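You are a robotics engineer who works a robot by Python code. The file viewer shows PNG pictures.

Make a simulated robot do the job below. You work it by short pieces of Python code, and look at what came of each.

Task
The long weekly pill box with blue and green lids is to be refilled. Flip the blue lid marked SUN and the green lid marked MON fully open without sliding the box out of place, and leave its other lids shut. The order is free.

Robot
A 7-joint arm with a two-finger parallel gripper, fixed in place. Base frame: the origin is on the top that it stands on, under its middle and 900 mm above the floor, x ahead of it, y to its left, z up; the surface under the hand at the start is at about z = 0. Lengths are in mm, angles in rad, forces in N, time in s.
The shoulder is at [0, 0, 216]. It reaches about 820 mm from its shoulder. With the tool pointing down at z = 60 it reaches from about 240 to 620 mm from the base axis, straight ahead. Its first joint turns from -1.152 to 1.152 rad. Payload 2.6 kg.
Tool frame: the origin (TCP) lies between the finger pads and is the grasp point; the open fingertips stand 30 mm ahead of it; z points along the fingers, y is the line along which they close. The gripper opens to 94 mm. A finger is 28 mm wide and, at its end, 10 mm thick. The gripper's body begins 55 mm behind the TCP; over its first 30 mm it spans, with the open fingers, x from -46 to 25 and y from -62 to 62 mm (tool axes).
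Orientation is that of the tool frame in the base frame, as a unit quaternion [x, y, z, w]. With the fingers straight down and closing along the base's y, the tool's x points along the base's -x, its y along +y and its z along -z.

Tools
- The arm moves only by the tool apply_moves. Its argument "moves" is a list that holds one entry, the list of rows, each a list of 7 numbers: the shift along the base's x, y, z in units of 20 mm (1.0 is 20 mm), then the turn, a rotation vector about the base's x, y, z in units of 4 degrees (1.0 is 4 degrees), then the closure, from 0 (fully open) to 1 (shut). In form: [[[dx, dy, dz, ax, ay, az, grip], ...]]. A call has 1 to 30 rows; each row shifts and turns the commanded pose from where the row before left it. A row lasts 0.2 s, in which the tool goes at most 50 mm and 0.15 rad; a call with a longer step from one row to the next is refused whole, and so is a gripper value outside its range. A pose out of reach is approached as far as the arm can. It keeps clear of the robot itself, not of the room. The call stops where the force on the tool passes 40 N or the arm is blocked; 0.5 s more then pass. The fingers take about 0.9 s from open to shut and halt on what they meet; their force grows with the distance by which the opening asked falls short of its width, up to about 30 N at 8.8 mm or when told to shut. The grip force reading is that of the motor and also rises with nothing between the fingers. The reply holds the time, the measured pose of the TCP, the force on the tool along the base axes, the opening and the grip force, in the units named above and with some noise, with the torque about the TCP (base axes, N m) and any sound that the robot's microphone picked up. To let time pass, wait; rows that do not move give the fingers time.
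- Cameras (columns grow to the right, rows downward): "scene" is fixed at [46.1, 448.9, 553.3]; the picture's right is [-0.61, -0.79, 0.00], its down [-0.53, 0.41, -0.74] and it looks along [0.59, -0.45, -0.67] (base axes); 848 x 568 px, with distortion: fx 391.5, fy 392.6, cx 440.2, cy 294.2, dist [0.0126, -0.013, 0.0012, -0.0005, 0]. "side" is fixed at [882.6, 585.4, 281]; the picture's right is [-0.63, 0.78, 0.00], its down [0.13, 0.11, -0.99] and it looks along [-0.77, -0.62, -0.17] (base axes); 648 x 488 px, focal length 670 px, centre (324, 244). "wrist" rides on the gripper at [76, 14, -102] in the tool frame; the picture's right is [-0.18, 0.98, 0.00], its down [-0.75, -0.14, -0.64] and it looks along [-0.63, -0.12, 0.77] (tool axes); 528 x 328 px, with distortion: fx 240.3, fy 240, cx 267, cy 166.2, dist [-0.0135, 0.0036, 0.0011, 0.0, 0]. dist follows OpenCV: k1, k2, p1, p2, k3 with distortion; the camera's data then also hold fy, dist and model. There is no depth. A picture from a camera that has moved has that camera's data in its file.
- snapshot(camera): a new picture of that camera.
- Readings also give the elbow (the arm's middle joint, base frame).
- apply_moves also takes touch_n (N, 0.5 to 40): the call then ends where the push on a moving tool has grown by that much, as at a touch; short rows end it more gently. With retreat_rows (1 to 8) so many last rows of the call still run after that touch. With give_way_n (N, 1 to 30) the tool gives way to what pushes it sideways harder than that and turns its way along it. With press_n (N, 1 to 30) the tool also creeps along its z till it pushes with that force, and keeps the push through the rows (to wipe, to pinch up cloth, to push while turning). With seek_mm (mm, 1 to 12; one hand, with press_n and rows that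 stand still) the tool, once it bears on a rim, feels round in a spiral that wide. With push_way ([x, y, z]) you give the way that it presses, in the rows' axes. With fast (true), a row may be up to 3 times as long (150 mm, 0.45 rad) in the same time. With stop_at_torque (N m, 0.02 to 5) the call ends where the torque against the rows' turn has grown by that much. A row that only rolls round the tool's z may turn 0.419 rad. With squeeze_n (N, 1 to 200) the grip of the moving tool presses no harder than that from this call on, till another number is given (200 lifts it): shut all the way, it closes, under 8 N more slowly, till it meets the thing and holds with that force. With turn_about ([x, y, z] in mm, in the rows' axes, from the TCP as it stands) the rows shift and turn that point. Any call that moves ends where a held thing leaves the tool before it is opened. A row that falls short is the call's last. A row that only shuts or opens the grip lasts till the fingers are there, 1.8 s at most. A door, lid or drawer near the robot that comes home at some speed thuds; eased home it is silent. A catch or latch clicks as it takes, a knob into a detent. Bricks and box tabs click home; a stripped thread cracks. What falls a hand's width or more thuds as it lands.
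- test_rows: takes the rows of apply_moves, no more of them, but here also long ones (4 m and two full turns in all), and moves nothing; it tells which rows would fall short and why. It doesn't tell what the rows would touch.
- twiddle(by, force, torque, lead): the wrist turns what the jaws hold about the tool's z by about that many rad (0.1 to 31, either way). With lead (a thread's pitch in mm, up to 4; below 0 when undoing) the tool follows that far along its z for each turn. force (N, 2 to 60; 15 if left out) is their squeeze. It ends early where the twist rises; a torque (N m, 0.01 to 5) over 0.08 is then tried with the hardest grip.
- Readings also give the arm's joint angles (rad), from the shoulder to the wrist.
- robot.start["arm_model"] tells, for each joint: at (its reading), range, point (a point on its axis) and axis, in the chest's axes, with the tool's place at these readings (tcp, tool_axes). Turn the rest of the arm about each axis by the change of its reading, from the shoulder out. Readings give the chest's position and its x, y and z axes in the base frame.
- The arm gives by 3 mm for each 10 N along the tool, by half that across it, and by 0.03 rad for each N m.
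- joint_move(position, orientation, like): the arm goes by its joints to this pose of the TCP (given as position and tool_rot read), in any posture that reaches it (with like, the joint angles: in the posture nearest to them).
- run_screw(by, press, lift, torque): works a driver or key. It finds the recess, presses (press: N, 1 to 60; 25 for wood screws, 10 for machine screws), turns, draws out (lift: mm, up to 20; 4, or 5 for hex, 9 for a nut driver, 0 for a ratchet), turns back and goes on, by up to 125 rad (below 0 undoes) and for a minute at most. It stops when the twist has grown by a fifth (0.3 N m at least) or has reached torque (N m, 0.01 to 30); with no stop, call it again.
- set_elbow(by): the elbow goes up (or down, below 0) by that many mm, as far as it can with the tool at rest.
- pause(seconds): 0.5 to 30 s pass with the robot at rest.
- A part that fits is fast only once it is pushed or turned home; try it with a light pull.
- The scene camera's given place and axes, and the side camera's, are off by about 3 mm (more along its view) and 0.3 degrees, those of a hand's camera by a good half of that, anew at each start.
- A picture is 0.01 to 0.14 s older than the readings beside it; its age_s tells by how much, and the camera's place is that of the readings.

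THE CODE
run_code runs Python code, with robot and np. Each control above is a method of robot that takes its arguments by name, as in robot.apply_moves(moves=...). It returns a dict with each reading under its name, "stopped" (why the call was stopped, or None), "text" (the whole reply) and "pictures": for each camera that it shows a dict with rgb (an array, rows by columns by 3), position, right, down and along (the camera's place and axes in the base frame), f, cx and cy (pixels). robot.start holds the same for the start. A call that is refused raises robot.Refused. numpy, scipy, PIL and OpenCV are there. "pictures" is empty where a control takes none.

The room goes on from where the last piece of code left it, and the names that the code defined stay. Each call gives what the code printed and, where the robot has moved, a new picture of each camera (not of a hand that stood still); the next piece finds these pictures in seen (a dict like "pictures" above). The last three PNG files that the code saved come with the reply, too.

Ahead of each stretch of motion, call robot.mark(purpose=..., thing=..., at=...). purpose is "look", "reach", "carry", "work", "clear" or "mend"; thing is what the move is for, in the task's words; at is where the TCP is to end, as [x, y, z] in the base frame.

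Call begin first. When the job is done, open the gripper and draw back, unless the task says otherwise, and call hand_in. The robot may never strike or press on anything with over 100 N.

Request:
begin()

```text
The code runs in /workdir/runs/start0.
time: 0.0
position: [400.1, -9.7, 233.0]
tool_rot: [0.0, 1.0, 0.0, 0.0]
contact_force: [0.2, -0.3, -0.3]
ft_torque: [-0.01, 0.02, -0.01]
gripper_width: 94.1
grasp_force: 0.1
joint angles: [0.017, 0.234, -0.007, 1.681, -0.417, 1.456, -0.445]
elbow: [98.8, -3.6, 511.3]
chest position: [0.6, -0.4, 215.8]
chest axes: [[1.0, 0.0002, 0.0], [-0.0002, 1.0, 0.0], [0.0, 0.0, 1.0]]
at 0 s; pictures: scene, wrist, side
```

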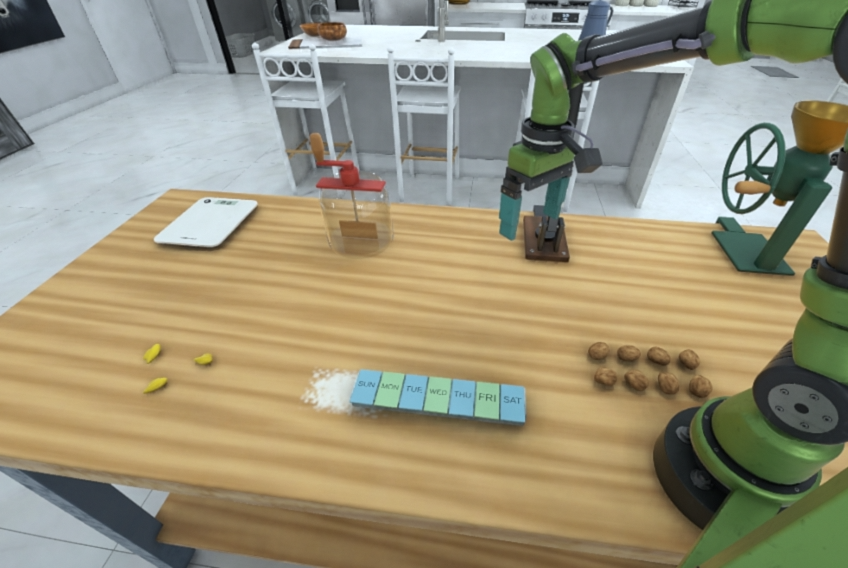

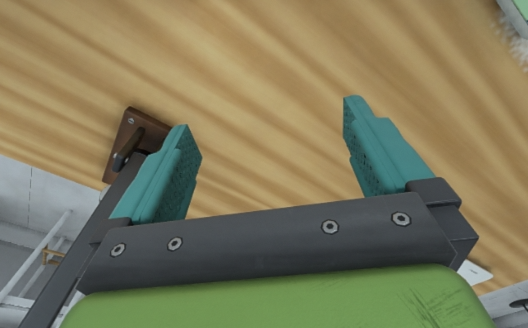

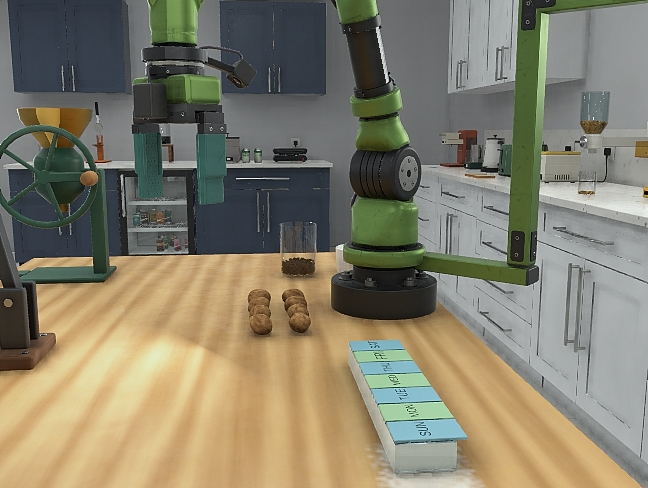

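```python
from PIL import Image
import cv2
print(robot.start.keys())
print(robot.start['arm_model'])
P=robot.start['pictures']
for k,v in P.items():
    print(k,{a:b for a,b in v.items() if a!='rgb'})
def crop(p,box,s,name):
    im=Image.fromarray(p['rgb']).crop(box)
    im=im.resize((im.width*s,im.height*s),Image.BICUBIC); im.save(name)
crop(P['scene'],(295,345,545,445),5,'a.png')
crop(P['side'],(330,325,500,488),6,'b.png')
```

```text
dict_keys(['stopped', 'text', 'time', 'position', 'tool_rot', 'contact_force', 'ft_torque', 'gripper_width', 'grasp_force', 'joint angles', 'elbow', 'chest position', 'chest axes', 'pictures', 'arm_model'])
{'at': [0.0171, 0.2337, -0.0075, 1.67988, -0.41731, 1.45578, -0.44471], 'range': [[-1.11701, 1.11701], [-1.46608, 2.05949], [-2.56563, 2.56563], [0.03491, 2.56563], [-2.86234, 2.86234], [-2.86234, 2.86234], [-3.00197, 3.00197]], 'point': [[0.0, 0.0, -116.0], [0.0, 0.0, 0.0], [21.5, -0.4, 90.5], [98.8, -1.9, 295.1], [201.5, -4.4, 288.0], [400.0, -9.4, 217.1], [400.0, -9.4, 152.1]], 'axis': [[0.0, 0.0, -1.0], [0.0171, 0.9999, 0.0], [0.2315, -0.004, 0.9728], [0.0244, 0.9997, -0.0017], [0.9415, -0.0236, -0.3361], [0.3723, 0.7819, -0.5001], [0.0001, 0.0001, -1.0]], 'slides': [False, False, False, False, False, False, False], 'tcp': [400.0, -9.4, 17.1], 'tool_axes': [[-1.0, -0.0003, -0.0001], [-0.0003, 1.0, 0.0001], [0.0001, 0.0001, -1.0]]}
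scene {'position': array([ 46.1, 448.9, 553.3]), 'right': array([-0.6112, -0.7915,  0.    ]), 'down': array([-0.5295,  0.4089, -0.7432]), 'along': array([ 0.5883, -0.4542, -0.669 ]), 'f': 391.5, 'cx': 440.2, 'cy': 294.2, 'fy': 392.6, 'dist': array([ 0.0126, -0.013 ,  0.0012, -0.0005,  0.    ]), 'model': 'radial', 'age_s': 0.048}
wrist {'position': array([324.4,   4.2, 335.9]), 'right': array([1.832e-01, 9.831e-01, 7.000e-04]), 'down': array([ 0.7529, -0.1407,  0.643 ]), 'along': array([ 0.6322, -0.1172, -0.766 ]), 'f': 240.3, 'cx': 267.0, 'cy': 166.2, 'fy': 240.0, 'dist': array([-0.0135,  0.0036,  0.0011,  0.    ,  0.    ]), 'model': 'radial', 'age_s': 0.045}
side {'position': array([882.6, 585.4, 281. ]), 'right': array([-0.6268,  0.7792,  0.    ]), 'down': array([ 0.1314,  0.1057, -0.9857]), 'along': array([-0.768 , -0.6178, -0.1686]), 'f': 670.4, 'cx': 324.0, 'cy': 244.0, 'age_s': 0.084}
at 0 s; pictures: a.png, b.png
```

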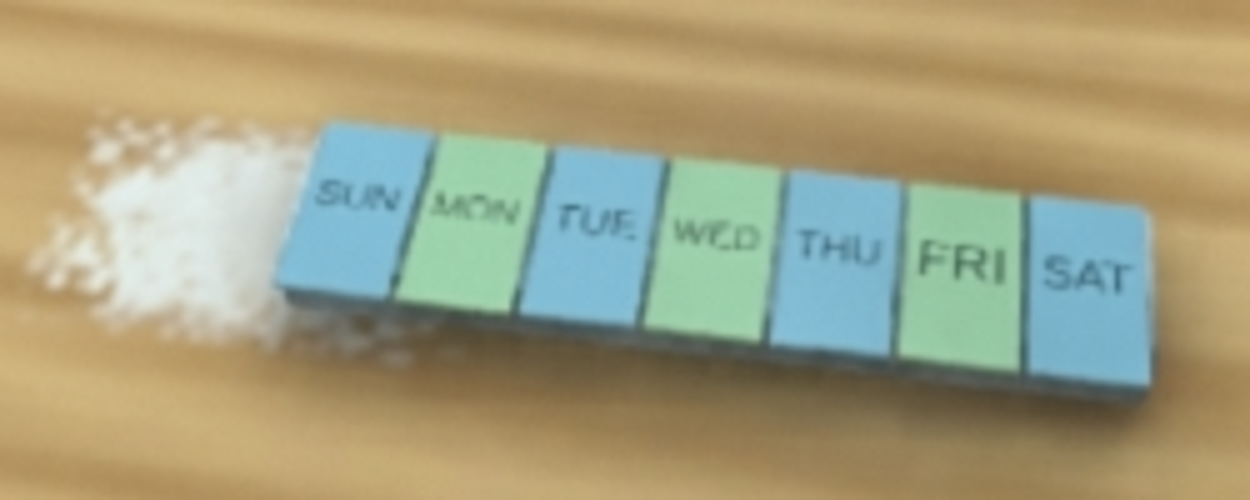

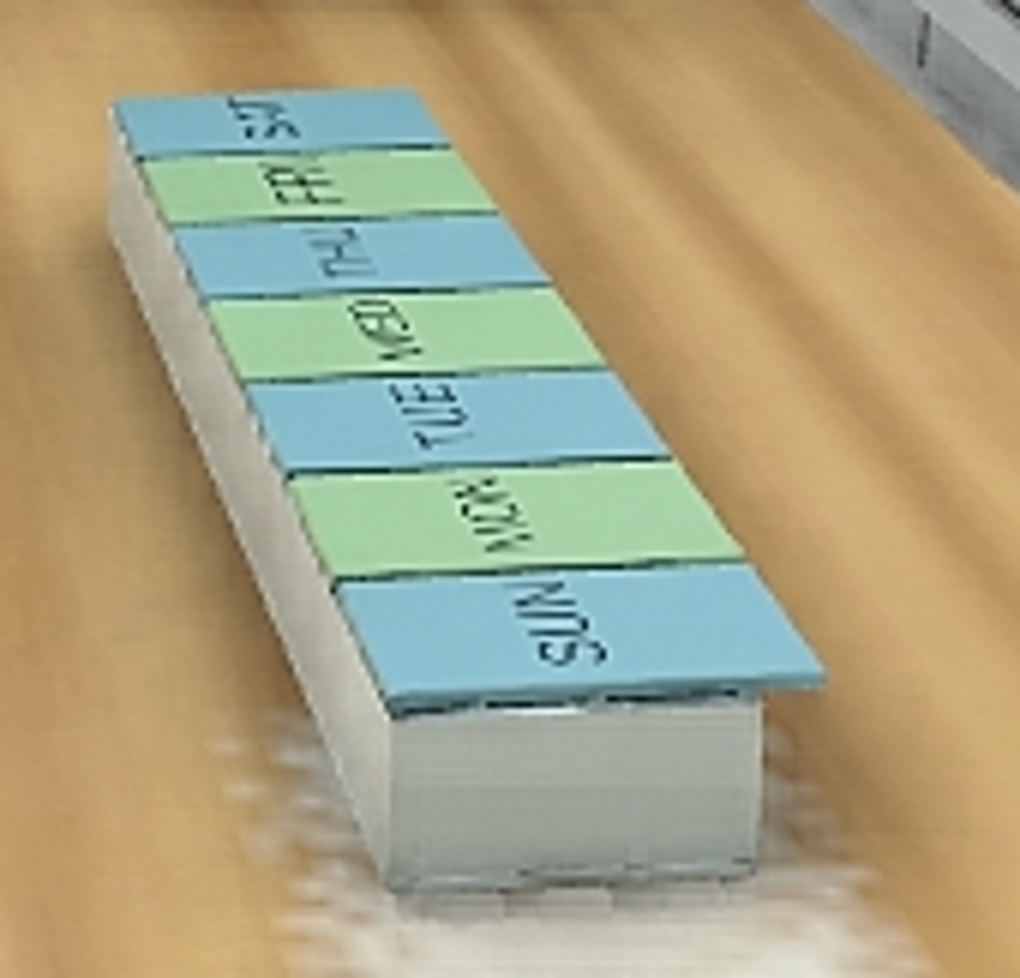

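```python
np.set_printoptions(precision=2,suppress=True)
def ray(p,u,v):
    fy=p.get('fy',p['f'])
    K=np.array([[p['f'],0,p['cx']],[0,fy,p['cy']],[0,0,1]])
    d=np.array(p.get('dist',np.zeros(5)),float)
    x,y=cv2.undistortPoints(np.array([[[u,v]]],float),K,d)[0,0]
    r=x*np.array(p['right'])+y*np.array(p['down'])+np.array(p['along'])
    return np.array(p['position']),r/np.linalg.norm(r)
def proj(p,X):
    X=np.atleast_2d(X).astype(float)
    fy=p.get('fy',p['f'])
    K=np.array([[p['f'],0,p['cx']],[0,fy,p['cy']],[0,0,1]])
    d=np.array(p.get('dist',np.zeros(5)),float)
    Rm=np.array([p['right'],p['down'],p['along']])
    c=(X-p['position'])@Rm.T
    return cv2.projectPoints(c,np.zeros(3),np.zeros(3),K,d)[0][:,0]
def onz(p,u,v,z):
    o,r=ray(p,u,v); return o+r*(z-o[2])/r[2]
def tri(*rs):
    A=np.zeros((3,3));b=np.zeros(3)
    for o,r in rs:
        M=np.eye(3)-np.outer(r,r);A+=M;b+=M@o
    X=np.linalg.solve(A,b)
    return X,[np.linalg.norm(np.cross(X-o,r)) for o,r in rs]
sc=lambda x,y:(295+x/5-.5,345+y/5-.5)
sd=lambda x,y:(330+x/6-.5,325+y/6-.5)
pairs={'SUN hinge out':((326,122),(388,702)),'SUN lip out':((275,285),(826,676)),
'S/M hinge':((437,133),(335,581)),'S/M lip':((393,299),(748,562)),
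'M/T hinge':((552,145),(289,476)),'M/T lip':((517,315),(673,459)),
'SAT hinge':((1148,205),(113,100)),'SAT lip':((1150,386),(415,89))}
for k,(a,b) in pairs.items():
    print(k,tri(ray(P['scene'],*sc(*a)),ray(P['side'],*sd(*b))))
for a in [(388,888),(757,872)]:
    print(onz(P['side'],*sd(*a),0))
```

```text
SUN hinge out (array([444.76, 308.65,  27.79]), [np.float64(1.4201944332638614), np.float64(1.4201944332638556)])
SUN lip out (array([399.61, 351.33,  27.73]), [np.float64(1.210204197294229), np.float64(1.2102041972942739)])
S/M hinge (array([418.08, 282.14,  28.31]), [np.float64(1.3867699214702671), np.float64(1.3867699214703086)])
S/M lip (array([373.11, 325.19,  27.81]), [np.float64(1.2086712934914359), np.float64(1.2086712934913106)])
M/T hinge (array([390.77, 255.14,  28.33]), [np.float64(1.144976090764923), np.float64(1.1449760907650024)])
M/T lip (array([345.68, 297.81,  27.44]), [np.float64(1.5417560498689604), np.float64(1.5417560498690148)])
SAT hinge (array([255.12, 118.59,  27.71]), [np.float64(0.07413390806597), np.float64(0.0741339080659779)])
SAT lip (array([211.5 , 163.61,  27.63]), [np.float64(0.9707226498250744), np.float64(0.9707226498251118)])
[443.3  306.82   0.  ]
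[407.29 344.52   0.  ]
at 0 s; pictures: none, as the robot has not moved
```

```python
def avg(cam,n=6):
    ps=[robot.snapshot(camera=cam)['pictures'][cam] for _ in range(n)]
    p=dict(ps[-1]); p['rgb']=np.mean([q['rgb'].astype(float) for q in ps],0).round().astype(np.uint8); return p
S0={c:avg(c) for c in ['scene','side','wrist']}
crop(S0['side'],(110,20,280,220),5,'a.png')
crop(S0['scene'],(480,110,620,260),6,'b.png')
crop(S0['wrist'],(80,70,480,260),3,'c.png')
```

```text
at 0 s; pictures: a.png, b.png, c.png
```

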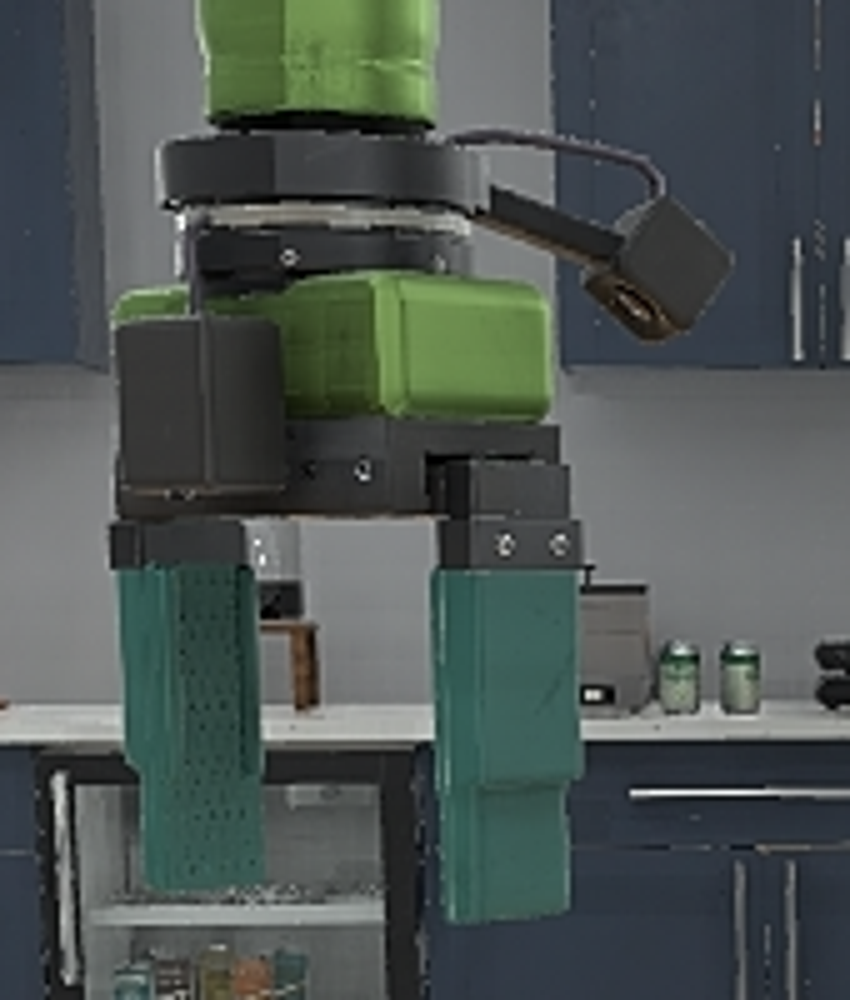

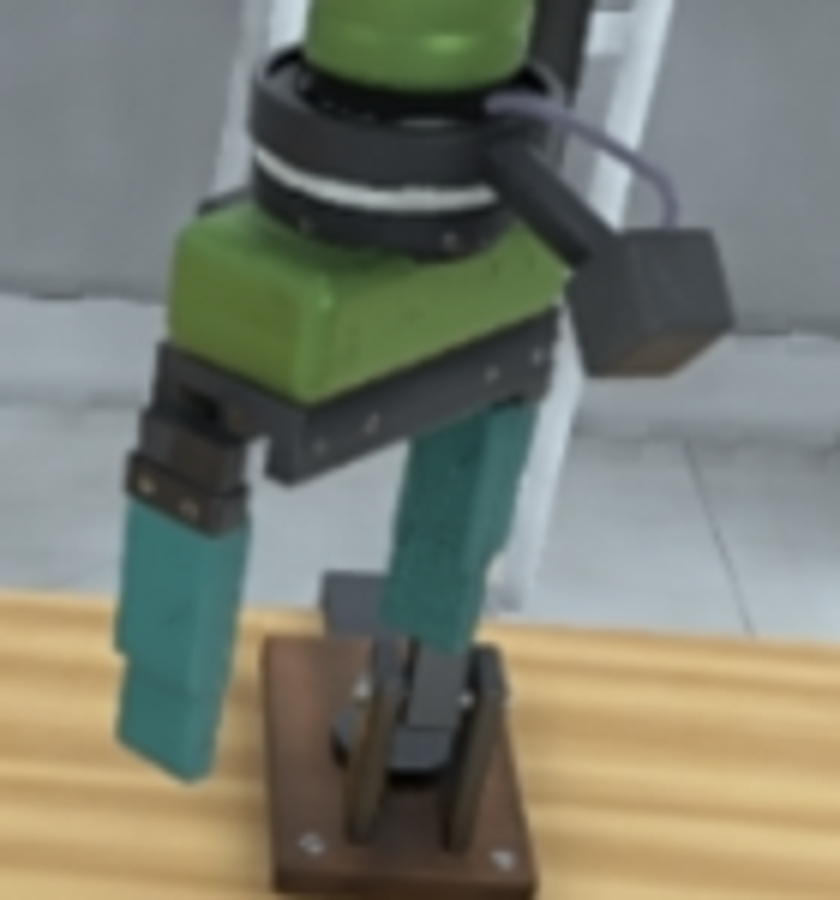

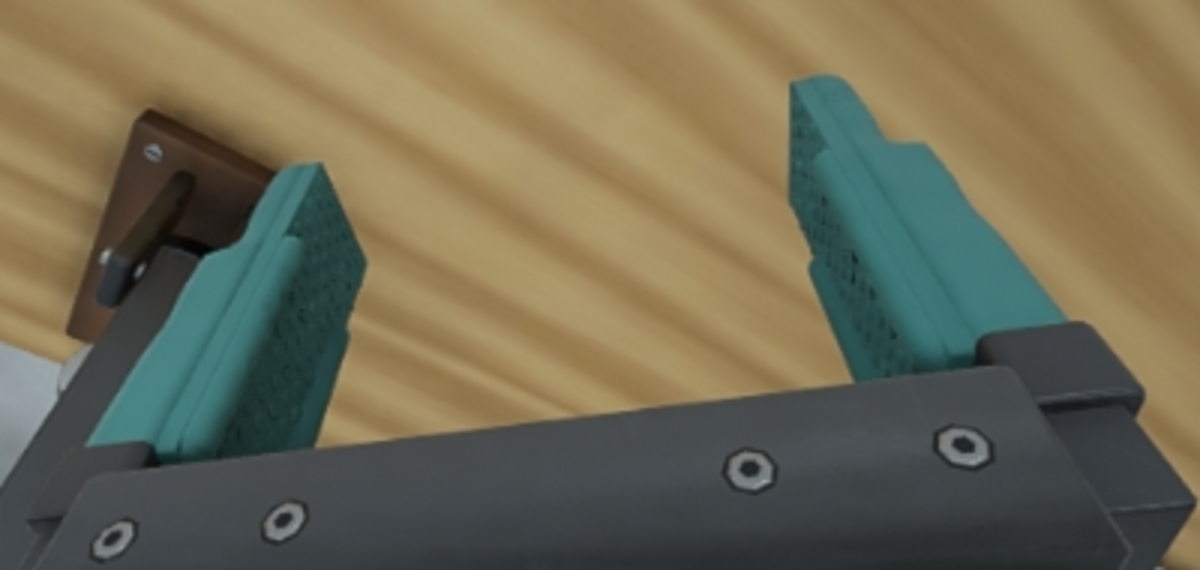

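```python
from scipy.spatial.transform import Rotation as Rot
from PIL import ImageDraw
def overlay(p,box,s,name,lines=(),pts=()):
    im=Image.fromarray(p['rgb']).crop(box); im=im.resize((im.width*s,im.height*s),Image.BICUBIC)
    d=ImageDraw.Draw(im)
    f=lambda X:[((a+.5-box[0])*s,(b+.5-box[1])*s) for a,b in proj(p,np.array(X))]
    for L in lines: d.line(f(L),fill=(255,0,0),width=1)
    if len(pts):
        for a,b in f(pts): d.ellipse((a-2,b-2,a+2,b+2),fill=(255,0,0))
    im.save(name)
def fingerlines(pos,q,w):
    R=Rot.from_quat(q); L=[]
    for sg in(-1,1):
        c=np.array([[-14,sg*w/2,30],[14,sg*w/2,30],[14,sg*(w/2+10),30],[-14,sg*(w/2+10),30],[-14,sg*w/2,30]])
        L.append(R.apply(c)+pos)
        for k in c[:4]: L.append(R.apply([k,k-[0,0,25]])+pos)
    return L
st=robot.start
L=fingerlines(np.array(st['position']),st['tool_rot'],94.1)
overlay(S0['side'],(120,150,240,220),10,'a.png',L)
overlay(S0['scene'],(490,180,580,250),12,'b.png',L)
overlay(S0['wrist'],(140,80,420,200),5,'c.png',L)
for a in [(0,453),(340,512),(680,560)]: print('edge',onz(P['scene'],*a,0))
for a in [(440,305),(638,487)]: print('edge',onz(P['side'],*a,0))
```

```text
edge [653.4  795.07   0.  ]
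edge [277.7  435.05   0.  ]
edge [-21.25 135.7    0.  ]
edge [-57.91  70.42   0.  ]
edge [340.81 470.77   0.  ]
at 0 s; pictures: a.png, b.png, c.png
```

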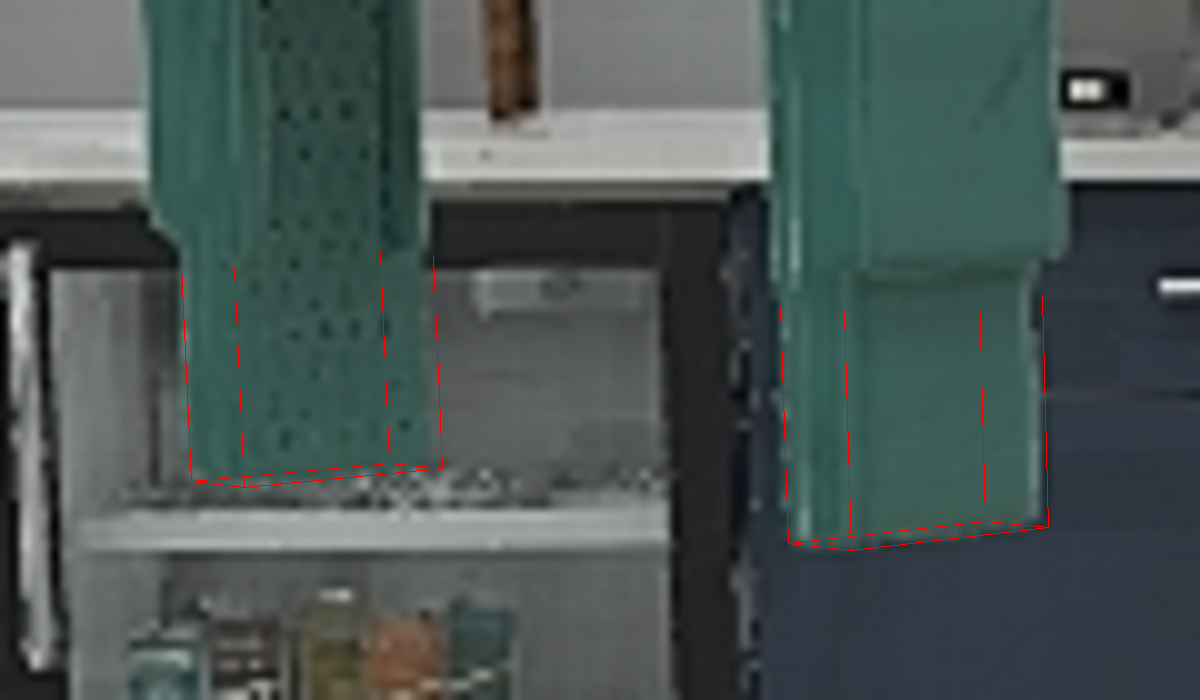

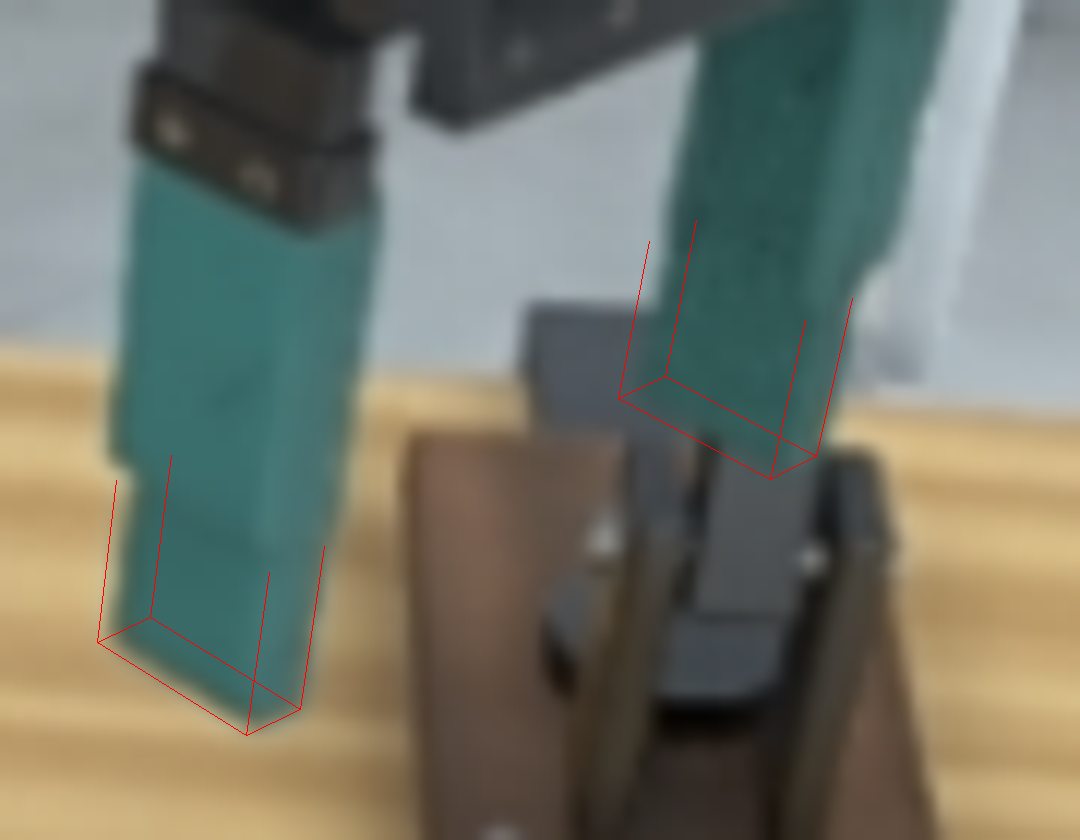

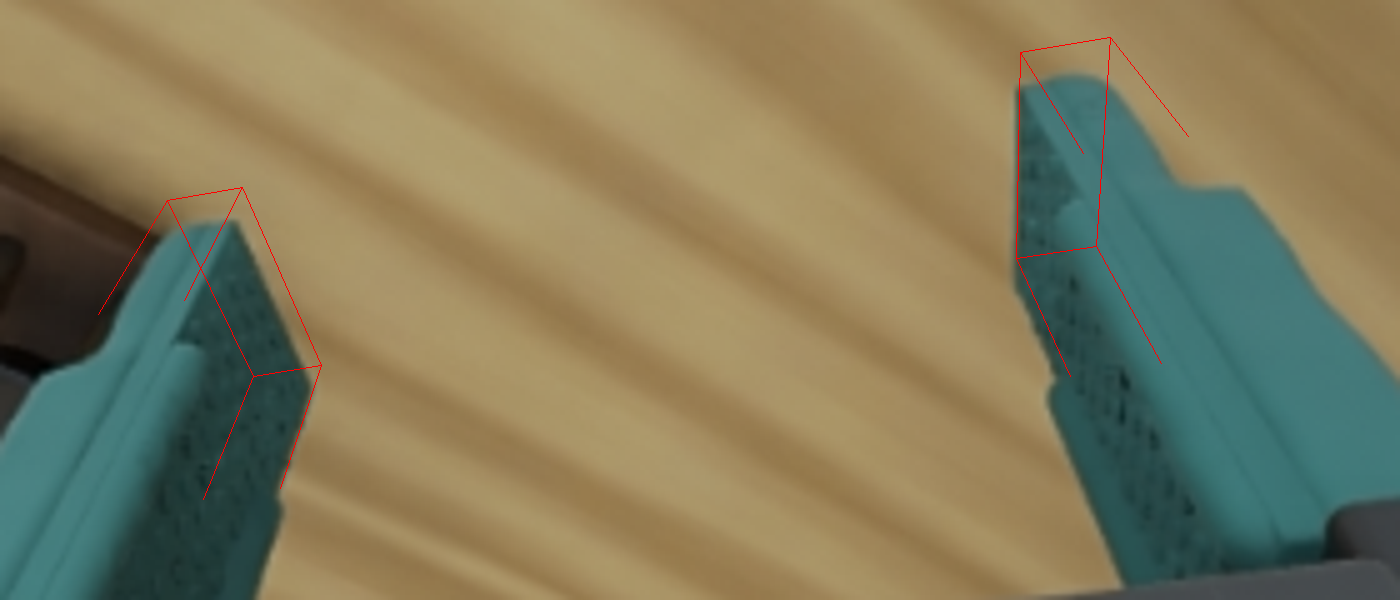

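```python
Z=np.array([0,0,1.])
u=np.array([444.76+399.61-255.12-211.5,308.65+351.33-118.59-163.61,0]);u/=np.linalg.norm(u)
n=np.cross(Z,u); O=np.array([444.76,308.65,0.])
print(u,n)
B=lambda a,b,c:O+a*u+b*n+c*Z
toB=lambda X:(np.asarray(X)-O)@np.array([u,n,Z]).T
for k,(a,b) in pairs.items(): print(k,toB(tri(ray(P['scene'],*sc(*a)),ray(P['side'],*sd(*b)))[0]))
def Rt(th):
    t=np.radians(th); z=-n*np.sin(t)-Z*np.cos(t); x=-u
    return Rot.from_matrix(np.array([x,np.cross(z,x),z]).T)
E=np.array([0,47.,29.])
def poseE(a,b,c,th):
    R=Rt(th); return B(a,b,c)-R.apply(E),R
cmd=[np.array([400.1,-9.7,233.0]),Rot.from_quat([0,1,0,0])]
def rows_for(poses,g=0.,start=None):
    p,R=start or cmd; rows=[]
    for q,S in poses:
        rows.append([*((q-p)/20),*(np.degrees((S*R.inv()).as_rotvec())/4),g]); p,R=q,S
    return [[float(x) for x in r] for r in rows]
def ease(N):
    t=np.arange(1,N+1)/N; return t*t*(3-2*t)
p1,R1=poseE(-17,62+28,30,70)
p0,R0=cmd
c1=p0+(p1-p0)*np.array([.5,.5,0]); c2=p1+n*45+Z*110
rv=(R1*R0.inv()).as_rotvec(); print(np.linalg.norm(rv),p1)
path=[]
for s in ease(22):
    q=(1-s)**3*p0+3*(1-s)**2*s*c1+3*(1-s)*s*s*c2+s**3*p1
    path.append((q,Rot.from_rotvec(rv*s)*R0))
rows=rows_for(path)
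for (q,S),r in zip(path,rows): print(toB(q+S.apply([0,57,30])),toB(q+S.apply([0,-47,30])),round(np.linalg.norm(r[:3])*20,1),round(np.radians(np.linalg.norm(r[3:6])*4),3))
print(robot.test_rows(moves=[rows])['text'])
arc=[poseE(-17,55,17,70)]+[poseE(-17,55*np.cos(a),26+55*np.sin(a),70) for a in np.radians([0,30,60,90,120])]
print(robot.test_rows(moves=[rows_for(path+arc)])['text'])
```

```text
[0.71 0.71 0.  ] [-0.71  0.71  0.  ]
SUN hinge out [-0.   -0.   27.79]
SUN lip out [-1.75 62.11 27.73]
S/M hinge [-37.62   0.12  28.31]
S/M lip [-38.97  62.36  27.81]
M/T hinge [-76.02   0.34  28.33]
M/T lip [-77.72  62.4   27.44]
SAT hinge [-268.49   -0.29   27.71]
SAT lip [-267.5    62.4    27.63]
1.424811346692018 [361.19 368.17  84.08]
[-214.48 -150.6   202.6 ] [-287.72 -224.43  203.32] 3.4 0.009
[-209.   -143.04  201.41] [-281.35 -217.7   204.22] 9.9 0.025
[-200.33 -130.98  199.4 ] [-271.2  -206.84  205.53] 15.8 0.039
[-188.88 -114.87  196.48] [-257.7  -192.11  207.05] 21.1 0.052
[-175.09  -95.23  192.55] [-241.28 -173.85  208.54] 25.8 0.063
[-159.48  -72.75  187.5 ] [-222.43 -152.49  209.74] 29.8 0.073
[-142.58  -48.21  181.22] [-201.73 -128.63  210.38] 32.8 0.081
[-124.98  -22.57  173.65] [-179.8  -103.05  210.17] 34.7 0.087
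[-107.29    3.14  164.74] [-157.32  -76.64  208.87] 35.5 0.092
[-90.11  27.84 154.49] [-134.99  -50.42  206.25] 35.1 0.095
[-74.01  50.46 142.97] [-113.5   -25.39  202.16] 33.5 0.097
[-59.48  70.08 130.31] [-93.48  -2.55 196.53] 31.0 0.097
[-46.92  85.97 116.7 ] [-75.46  17.27 189.38] 27.7 0.095
[-36.6   97.66 102.43] [-59.86  33.46 180.87] 24.1 0.092
[-28.61 105.03  87.85] [-46.92  45.7  171.27] 20.5 0.087
[-22.9  108.33  73.39] [-36.68  53.98 160.98] 17.4 0.081
[-19.25 108.15  59.56] [-29.04  58.66 150.5 ] 15.0 0.073
[-17.3  105.41  46.92] [-23.7   60.39 140.45] 13.0 0.063
[-16.59 101.26  36.07] [-20.27  60.09 131.5 ] 11.2 0.052
[-16.61  96.96  27.62] [-18.28  58.78 124.35] 8.9 0.039
[-16.86  93.71  22.18] [-17.29  57.46 119.66] 5.9 0.025
[-17.    92.48  20.26] [-17.    56.91 117.99] 2.1 0.009
every row is in reach
every row is in reach
at 0 s; pictures: scene, wrist, side
```

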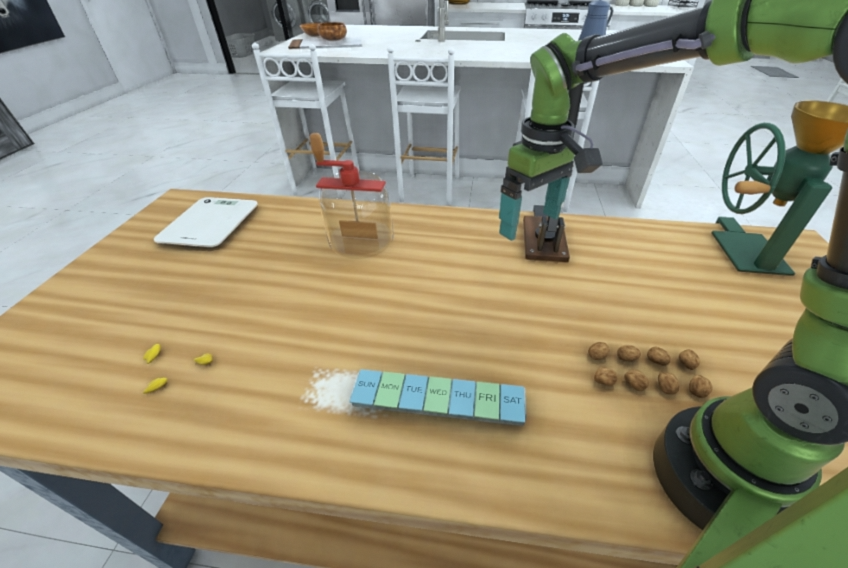

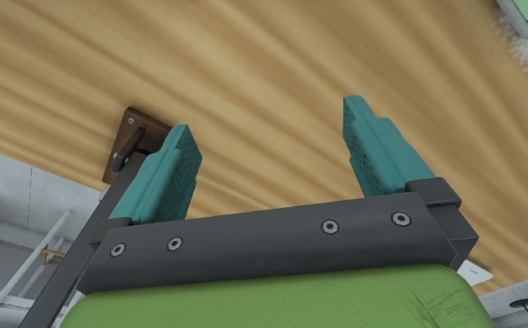

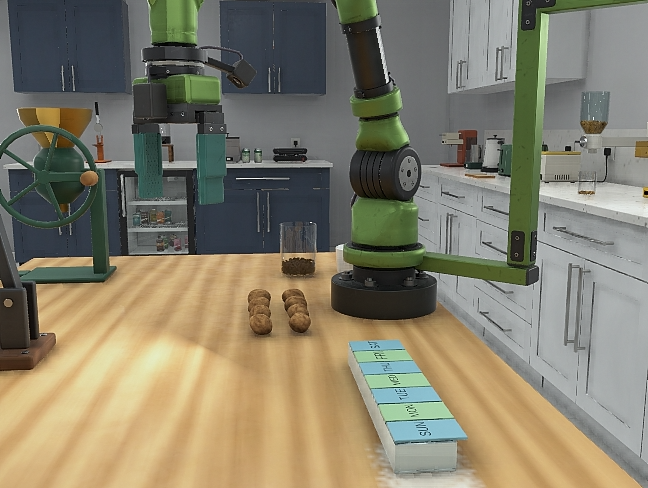

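```python
def go(poses,g=0.,**kw):
    global cmd,last
    rows=rows_for(poses,g)
    r=robot.apply_moves(moves=[rows],**kw); last=r
    Rm=Rot.from_quat(r['tool_rot']); pm=np.array(r['position'])
    cmd=[poses[-1][0].copy(),poses[-1][1]] if not r['stopped'] else [pm,Rm]
    print(r['text']); print('E',toB(pm+Rm.apply(E)),'want',toB(poses[-1][0]+poses[-1][1].apply(E)),'roterr',np.degrees((Rm*poses[-1][1].inv()).as_rotvec()))
    return r
p1,R1=poseE(-17,76,58,62)
p0,R0=cmd
c1=p0+(p1-p0)*np.array([.45,.45,0]); c2=p1-n*12-u*12+Z*80
rv=(R1*R0.inv()).as_rotvec()
path=[]
for s in ease(19):
    q=(1-s)**3*p0+3*(1-s)**2*s*c1+3*(1-s)*s*s*c2+s**3*p1
    path.append((q,Rot.from_rotvec(rv*s)*R0))
rows=rows_for(path)
print(max(np.linalg.norm(r[:3])*20 for r in rows),robot.test_rows(moves=[rows])['text'])
robot.mark(purpose='reach',thing='blue lid marked SUN',at=[float(x) for x in poseE(-17,56,18,67)[0]])
r=go(path)
```

```text
35.54235584848532 every row is in reach
time: 4.2
position: [377.0, 353.6, 113.6]
tool_rot: [-0.326, 0.792, -0.477, 0.195]
contact_force: [0.3, 0.2, -0.4]
ft_torque: [0.02, 0.01, -0.02]
gripper_width: 94.1
grasp_force: 0.1
joint angles: [-0.969, 0.991, 0.208, 1.211, -1.785, 1.953, 0.091]
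elbow: [152.1, 226.9, 361.3]
joints allow a turn about the tool's z of: [2.967, -2.967]
chest position: [0.6, -0.4, 215.8]
chest axes: [[1.0, 0.0, 0.0], [0.0, 1.0, 0.0], [0.0, 0.0, 1.0]]
E [-16.26  76.09  58.49] want [-17.  76.  58.] roterr [-0.13  0.04 -0.33]
at 4 s; pictures: scene, wrist, side
```

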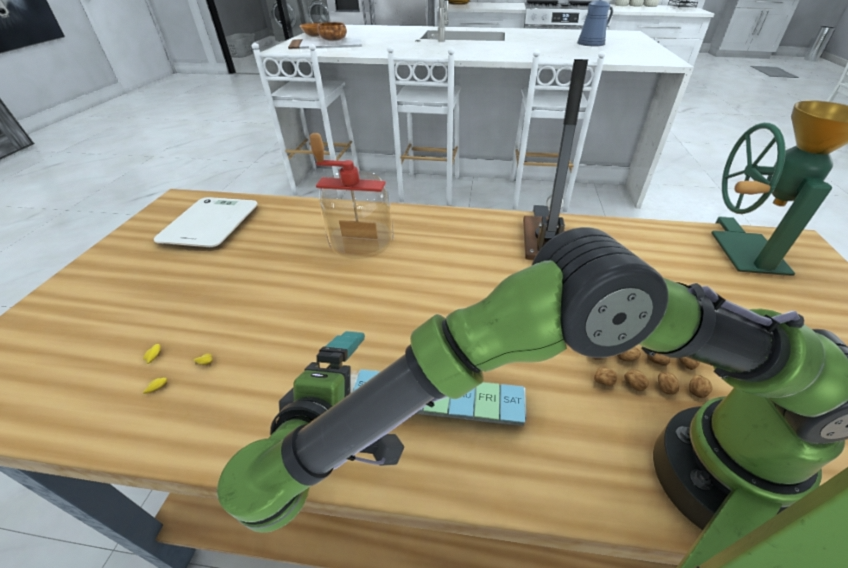

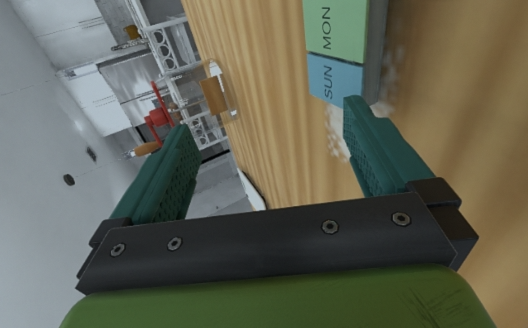

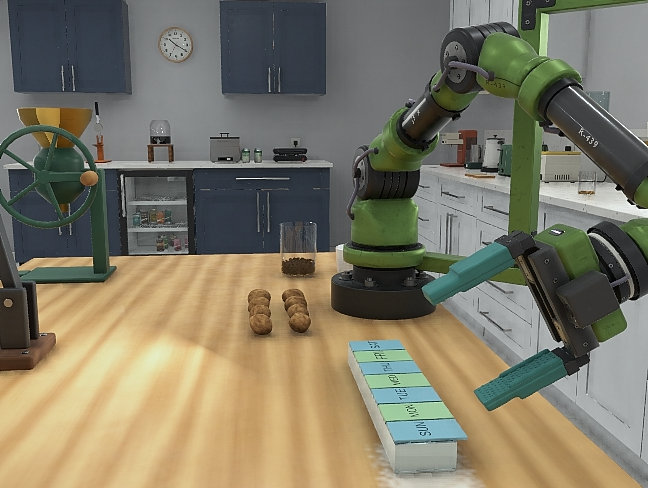

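```python
S1={c:avg(c) for c in ['side','wrist']}
def boxlines(du=0,dn=0,dz=0):
    L=[]
    for i in range(3):
        a0=-38.3*i-.5+du;a1=a0-37.3
        L.append([B(a0,dn,27.8+dz),B(a0,62.3+dn,27.8+dz),B(a1,62.3+dn,27.8+dz),B(a1,dn,27.8+dz),B(a0,dn,27.8+dz)])
    L.append([B(du,dn,25+dz),B(du,dn,dz),B(du,52+dn,dz),B(du,52+dn,25+dz)])
    L.append([B(du,52+dn,dz),B(du-90,52+dn,dz)])
    return L
L=fingerlines(np.array(r['position']),r['tool_rot'],94.1)+boxlines()
overlay(S1['side'],(370,360,540,488),7,'a.png',L)
overlay(S1['wrist'],(280,0,440,170),6,'b.png',L)
crop(S1['wrist'],(280,0,440,170),6,'c.png')
print({a:b for a,b in S1['wrist'].items() if a!='rgb'})
```

```text
{'position': array([254.5, 368.6, 149.4]), 'right': array([-0.2 ,  0.46, -0.87]), 'down': array([0.18, 0.89, 0.42]), 'along': array([ 0.96, -0.08, -0.26]), 'f': 240.3, 'cx': 267.0, 'cy': 166.2, 'fy': 240.0, 'dist': array([-0.01,  0.  ,  0.  ,  0.  ,  0.  ]), 'model': 'radial', 'age_s': 0.045}
at 4 s; pictures: a.png, b.png, c.png
```

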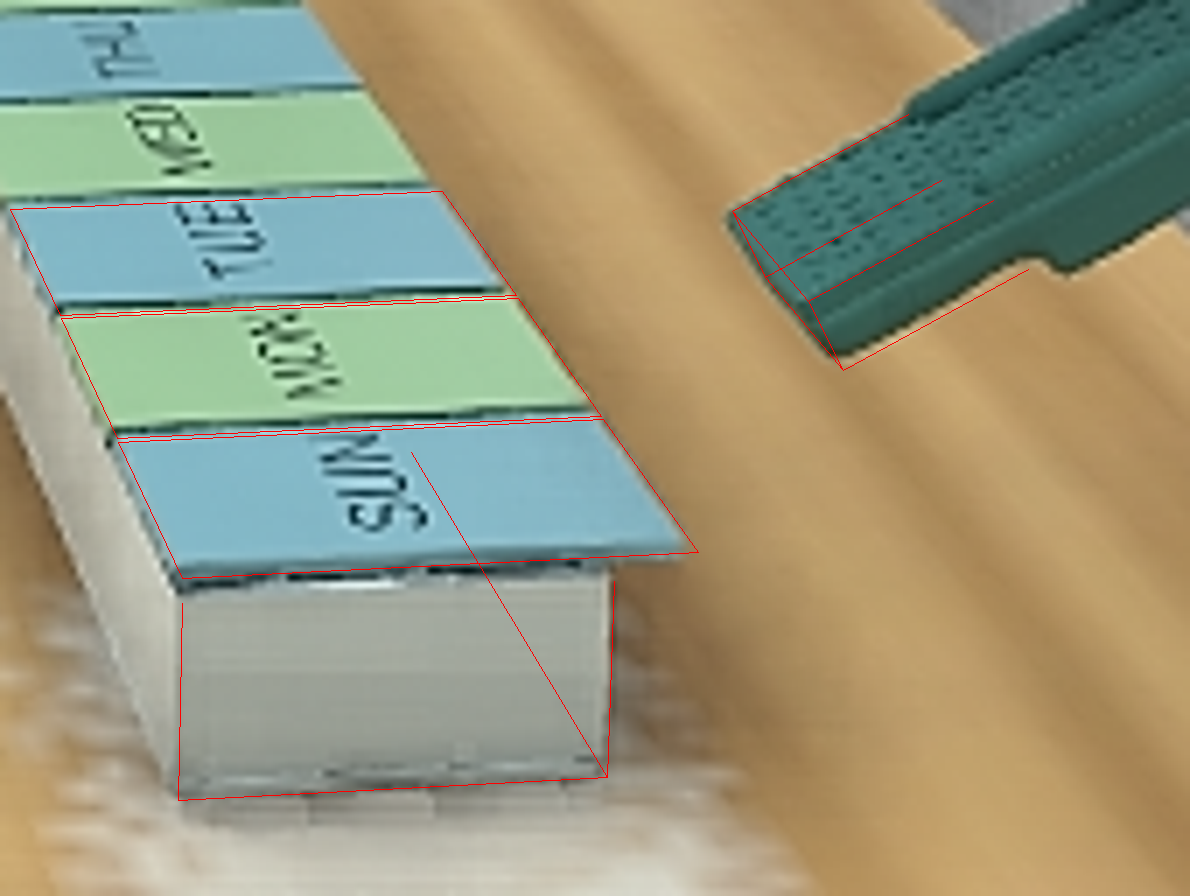

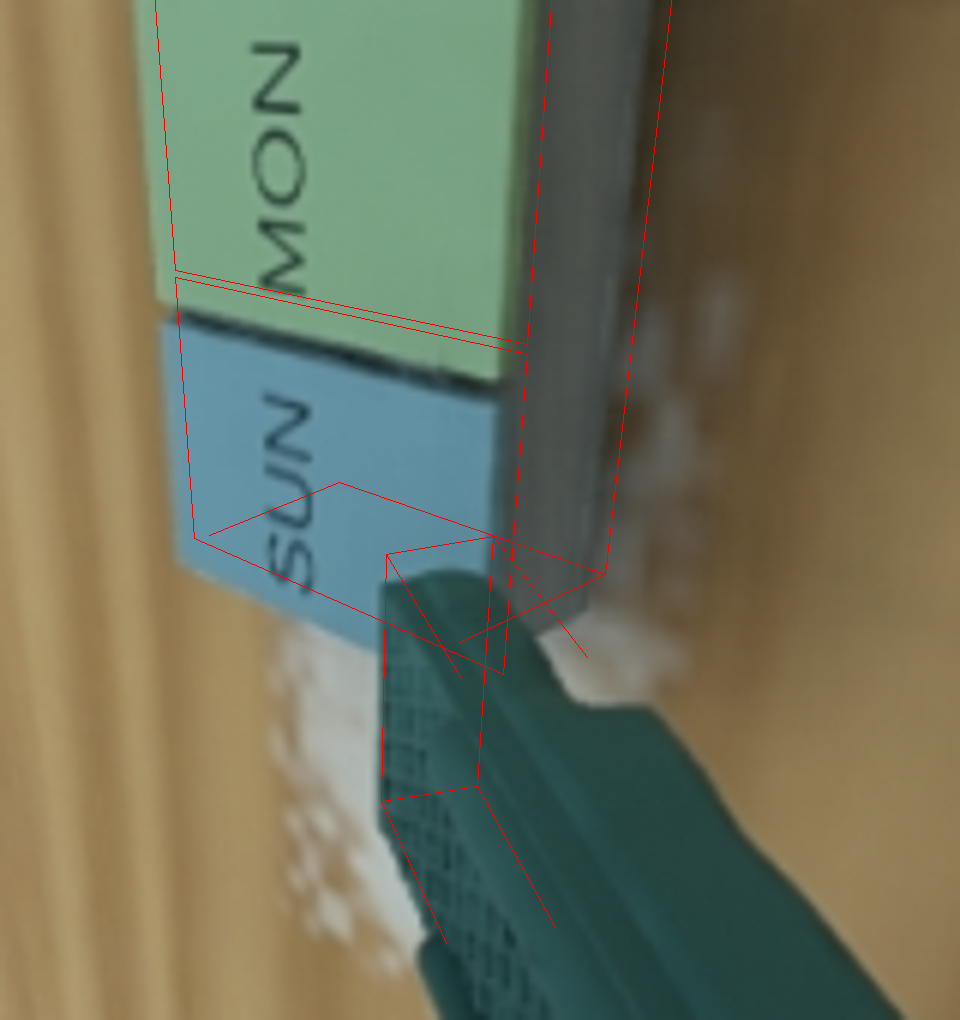

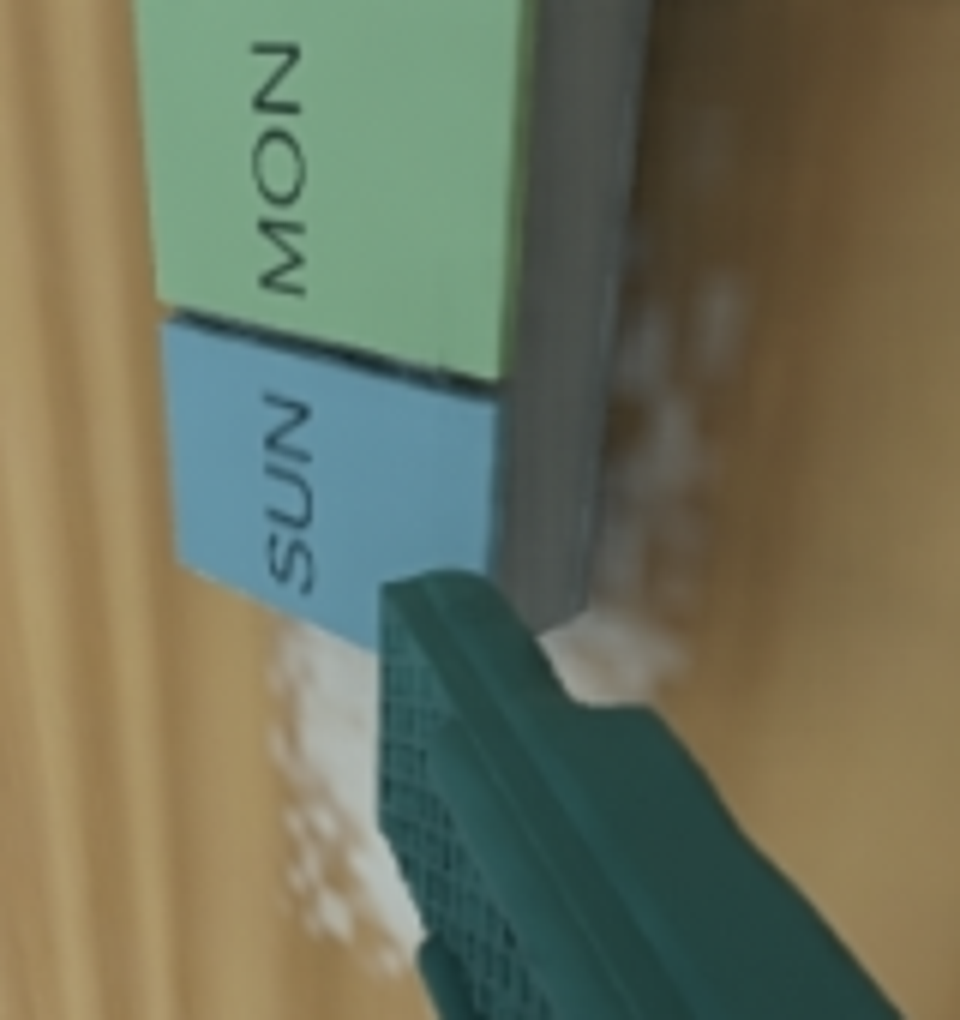

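```python
E=np.array([0,47.,30.])
def bez(Ps,N):
    Ps=np.array(Ps,float); out=[]
    for s in ease(N):
        q=Ps.copy()
        while len(q)>1: q=q[:-1]*(1-s)+q[1:]*s
        out.append(q[0])
    return out
e0=toB(cmd[0]+cmd[1].apply(E)); print(e0)
pts=bez([[*e0,62],[-17,76,30,66],[-17,72,22,68],[-17,56,19.5,68]],9)
r=go([poseE(*p) for p in pts])
def look(r,sb=(370,340,540,488)):
    global S
    S={c:avg(c,4) for c in ['side','wrist']}
    L=fingerlines(np.array(r['position']),r['tool_rot'],r['gripper_width'])+boxlines()
    overlay(S['side'],sb,6,'a.png',L)
    crop(S['wrist'],(250,0,440,190),5,'b.png')
look(r)
```

```text
[-17.    75.12  57.53]
time: 6.3
position: [386.3, 345.0, 74.8]
tool_rot: [-0.316, 0.768, -0.514, 0.214]
contact_force: [-0.4, -0.5, -1.0]
ft_torque: [0.01, -0.01, 0.02]
gripper_width: 94.1
grasp_force: 0.0
joint angles: [-0.956, 1.105, 0.215, 1.196, -1.902, 1.984, 0.155]
elbow: [162.4, 237.3, 332.3]
joints allow a turn about the tool's z of: [2.967, -3.142]
chest position: [0.6, -0.4, 215.8]
chest axes: [[1.0, 0.0, 0.0], [0.0, 1.0, 0.0], [0.0, 0.0, 1.0]]
E [-15.44  57.14  19.93] want [-17.   56.   19.5] roterr [ 0.38  0.07 -0.12]
at 6 s; pictures: scene, wrist, side, a.png, b.png
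```

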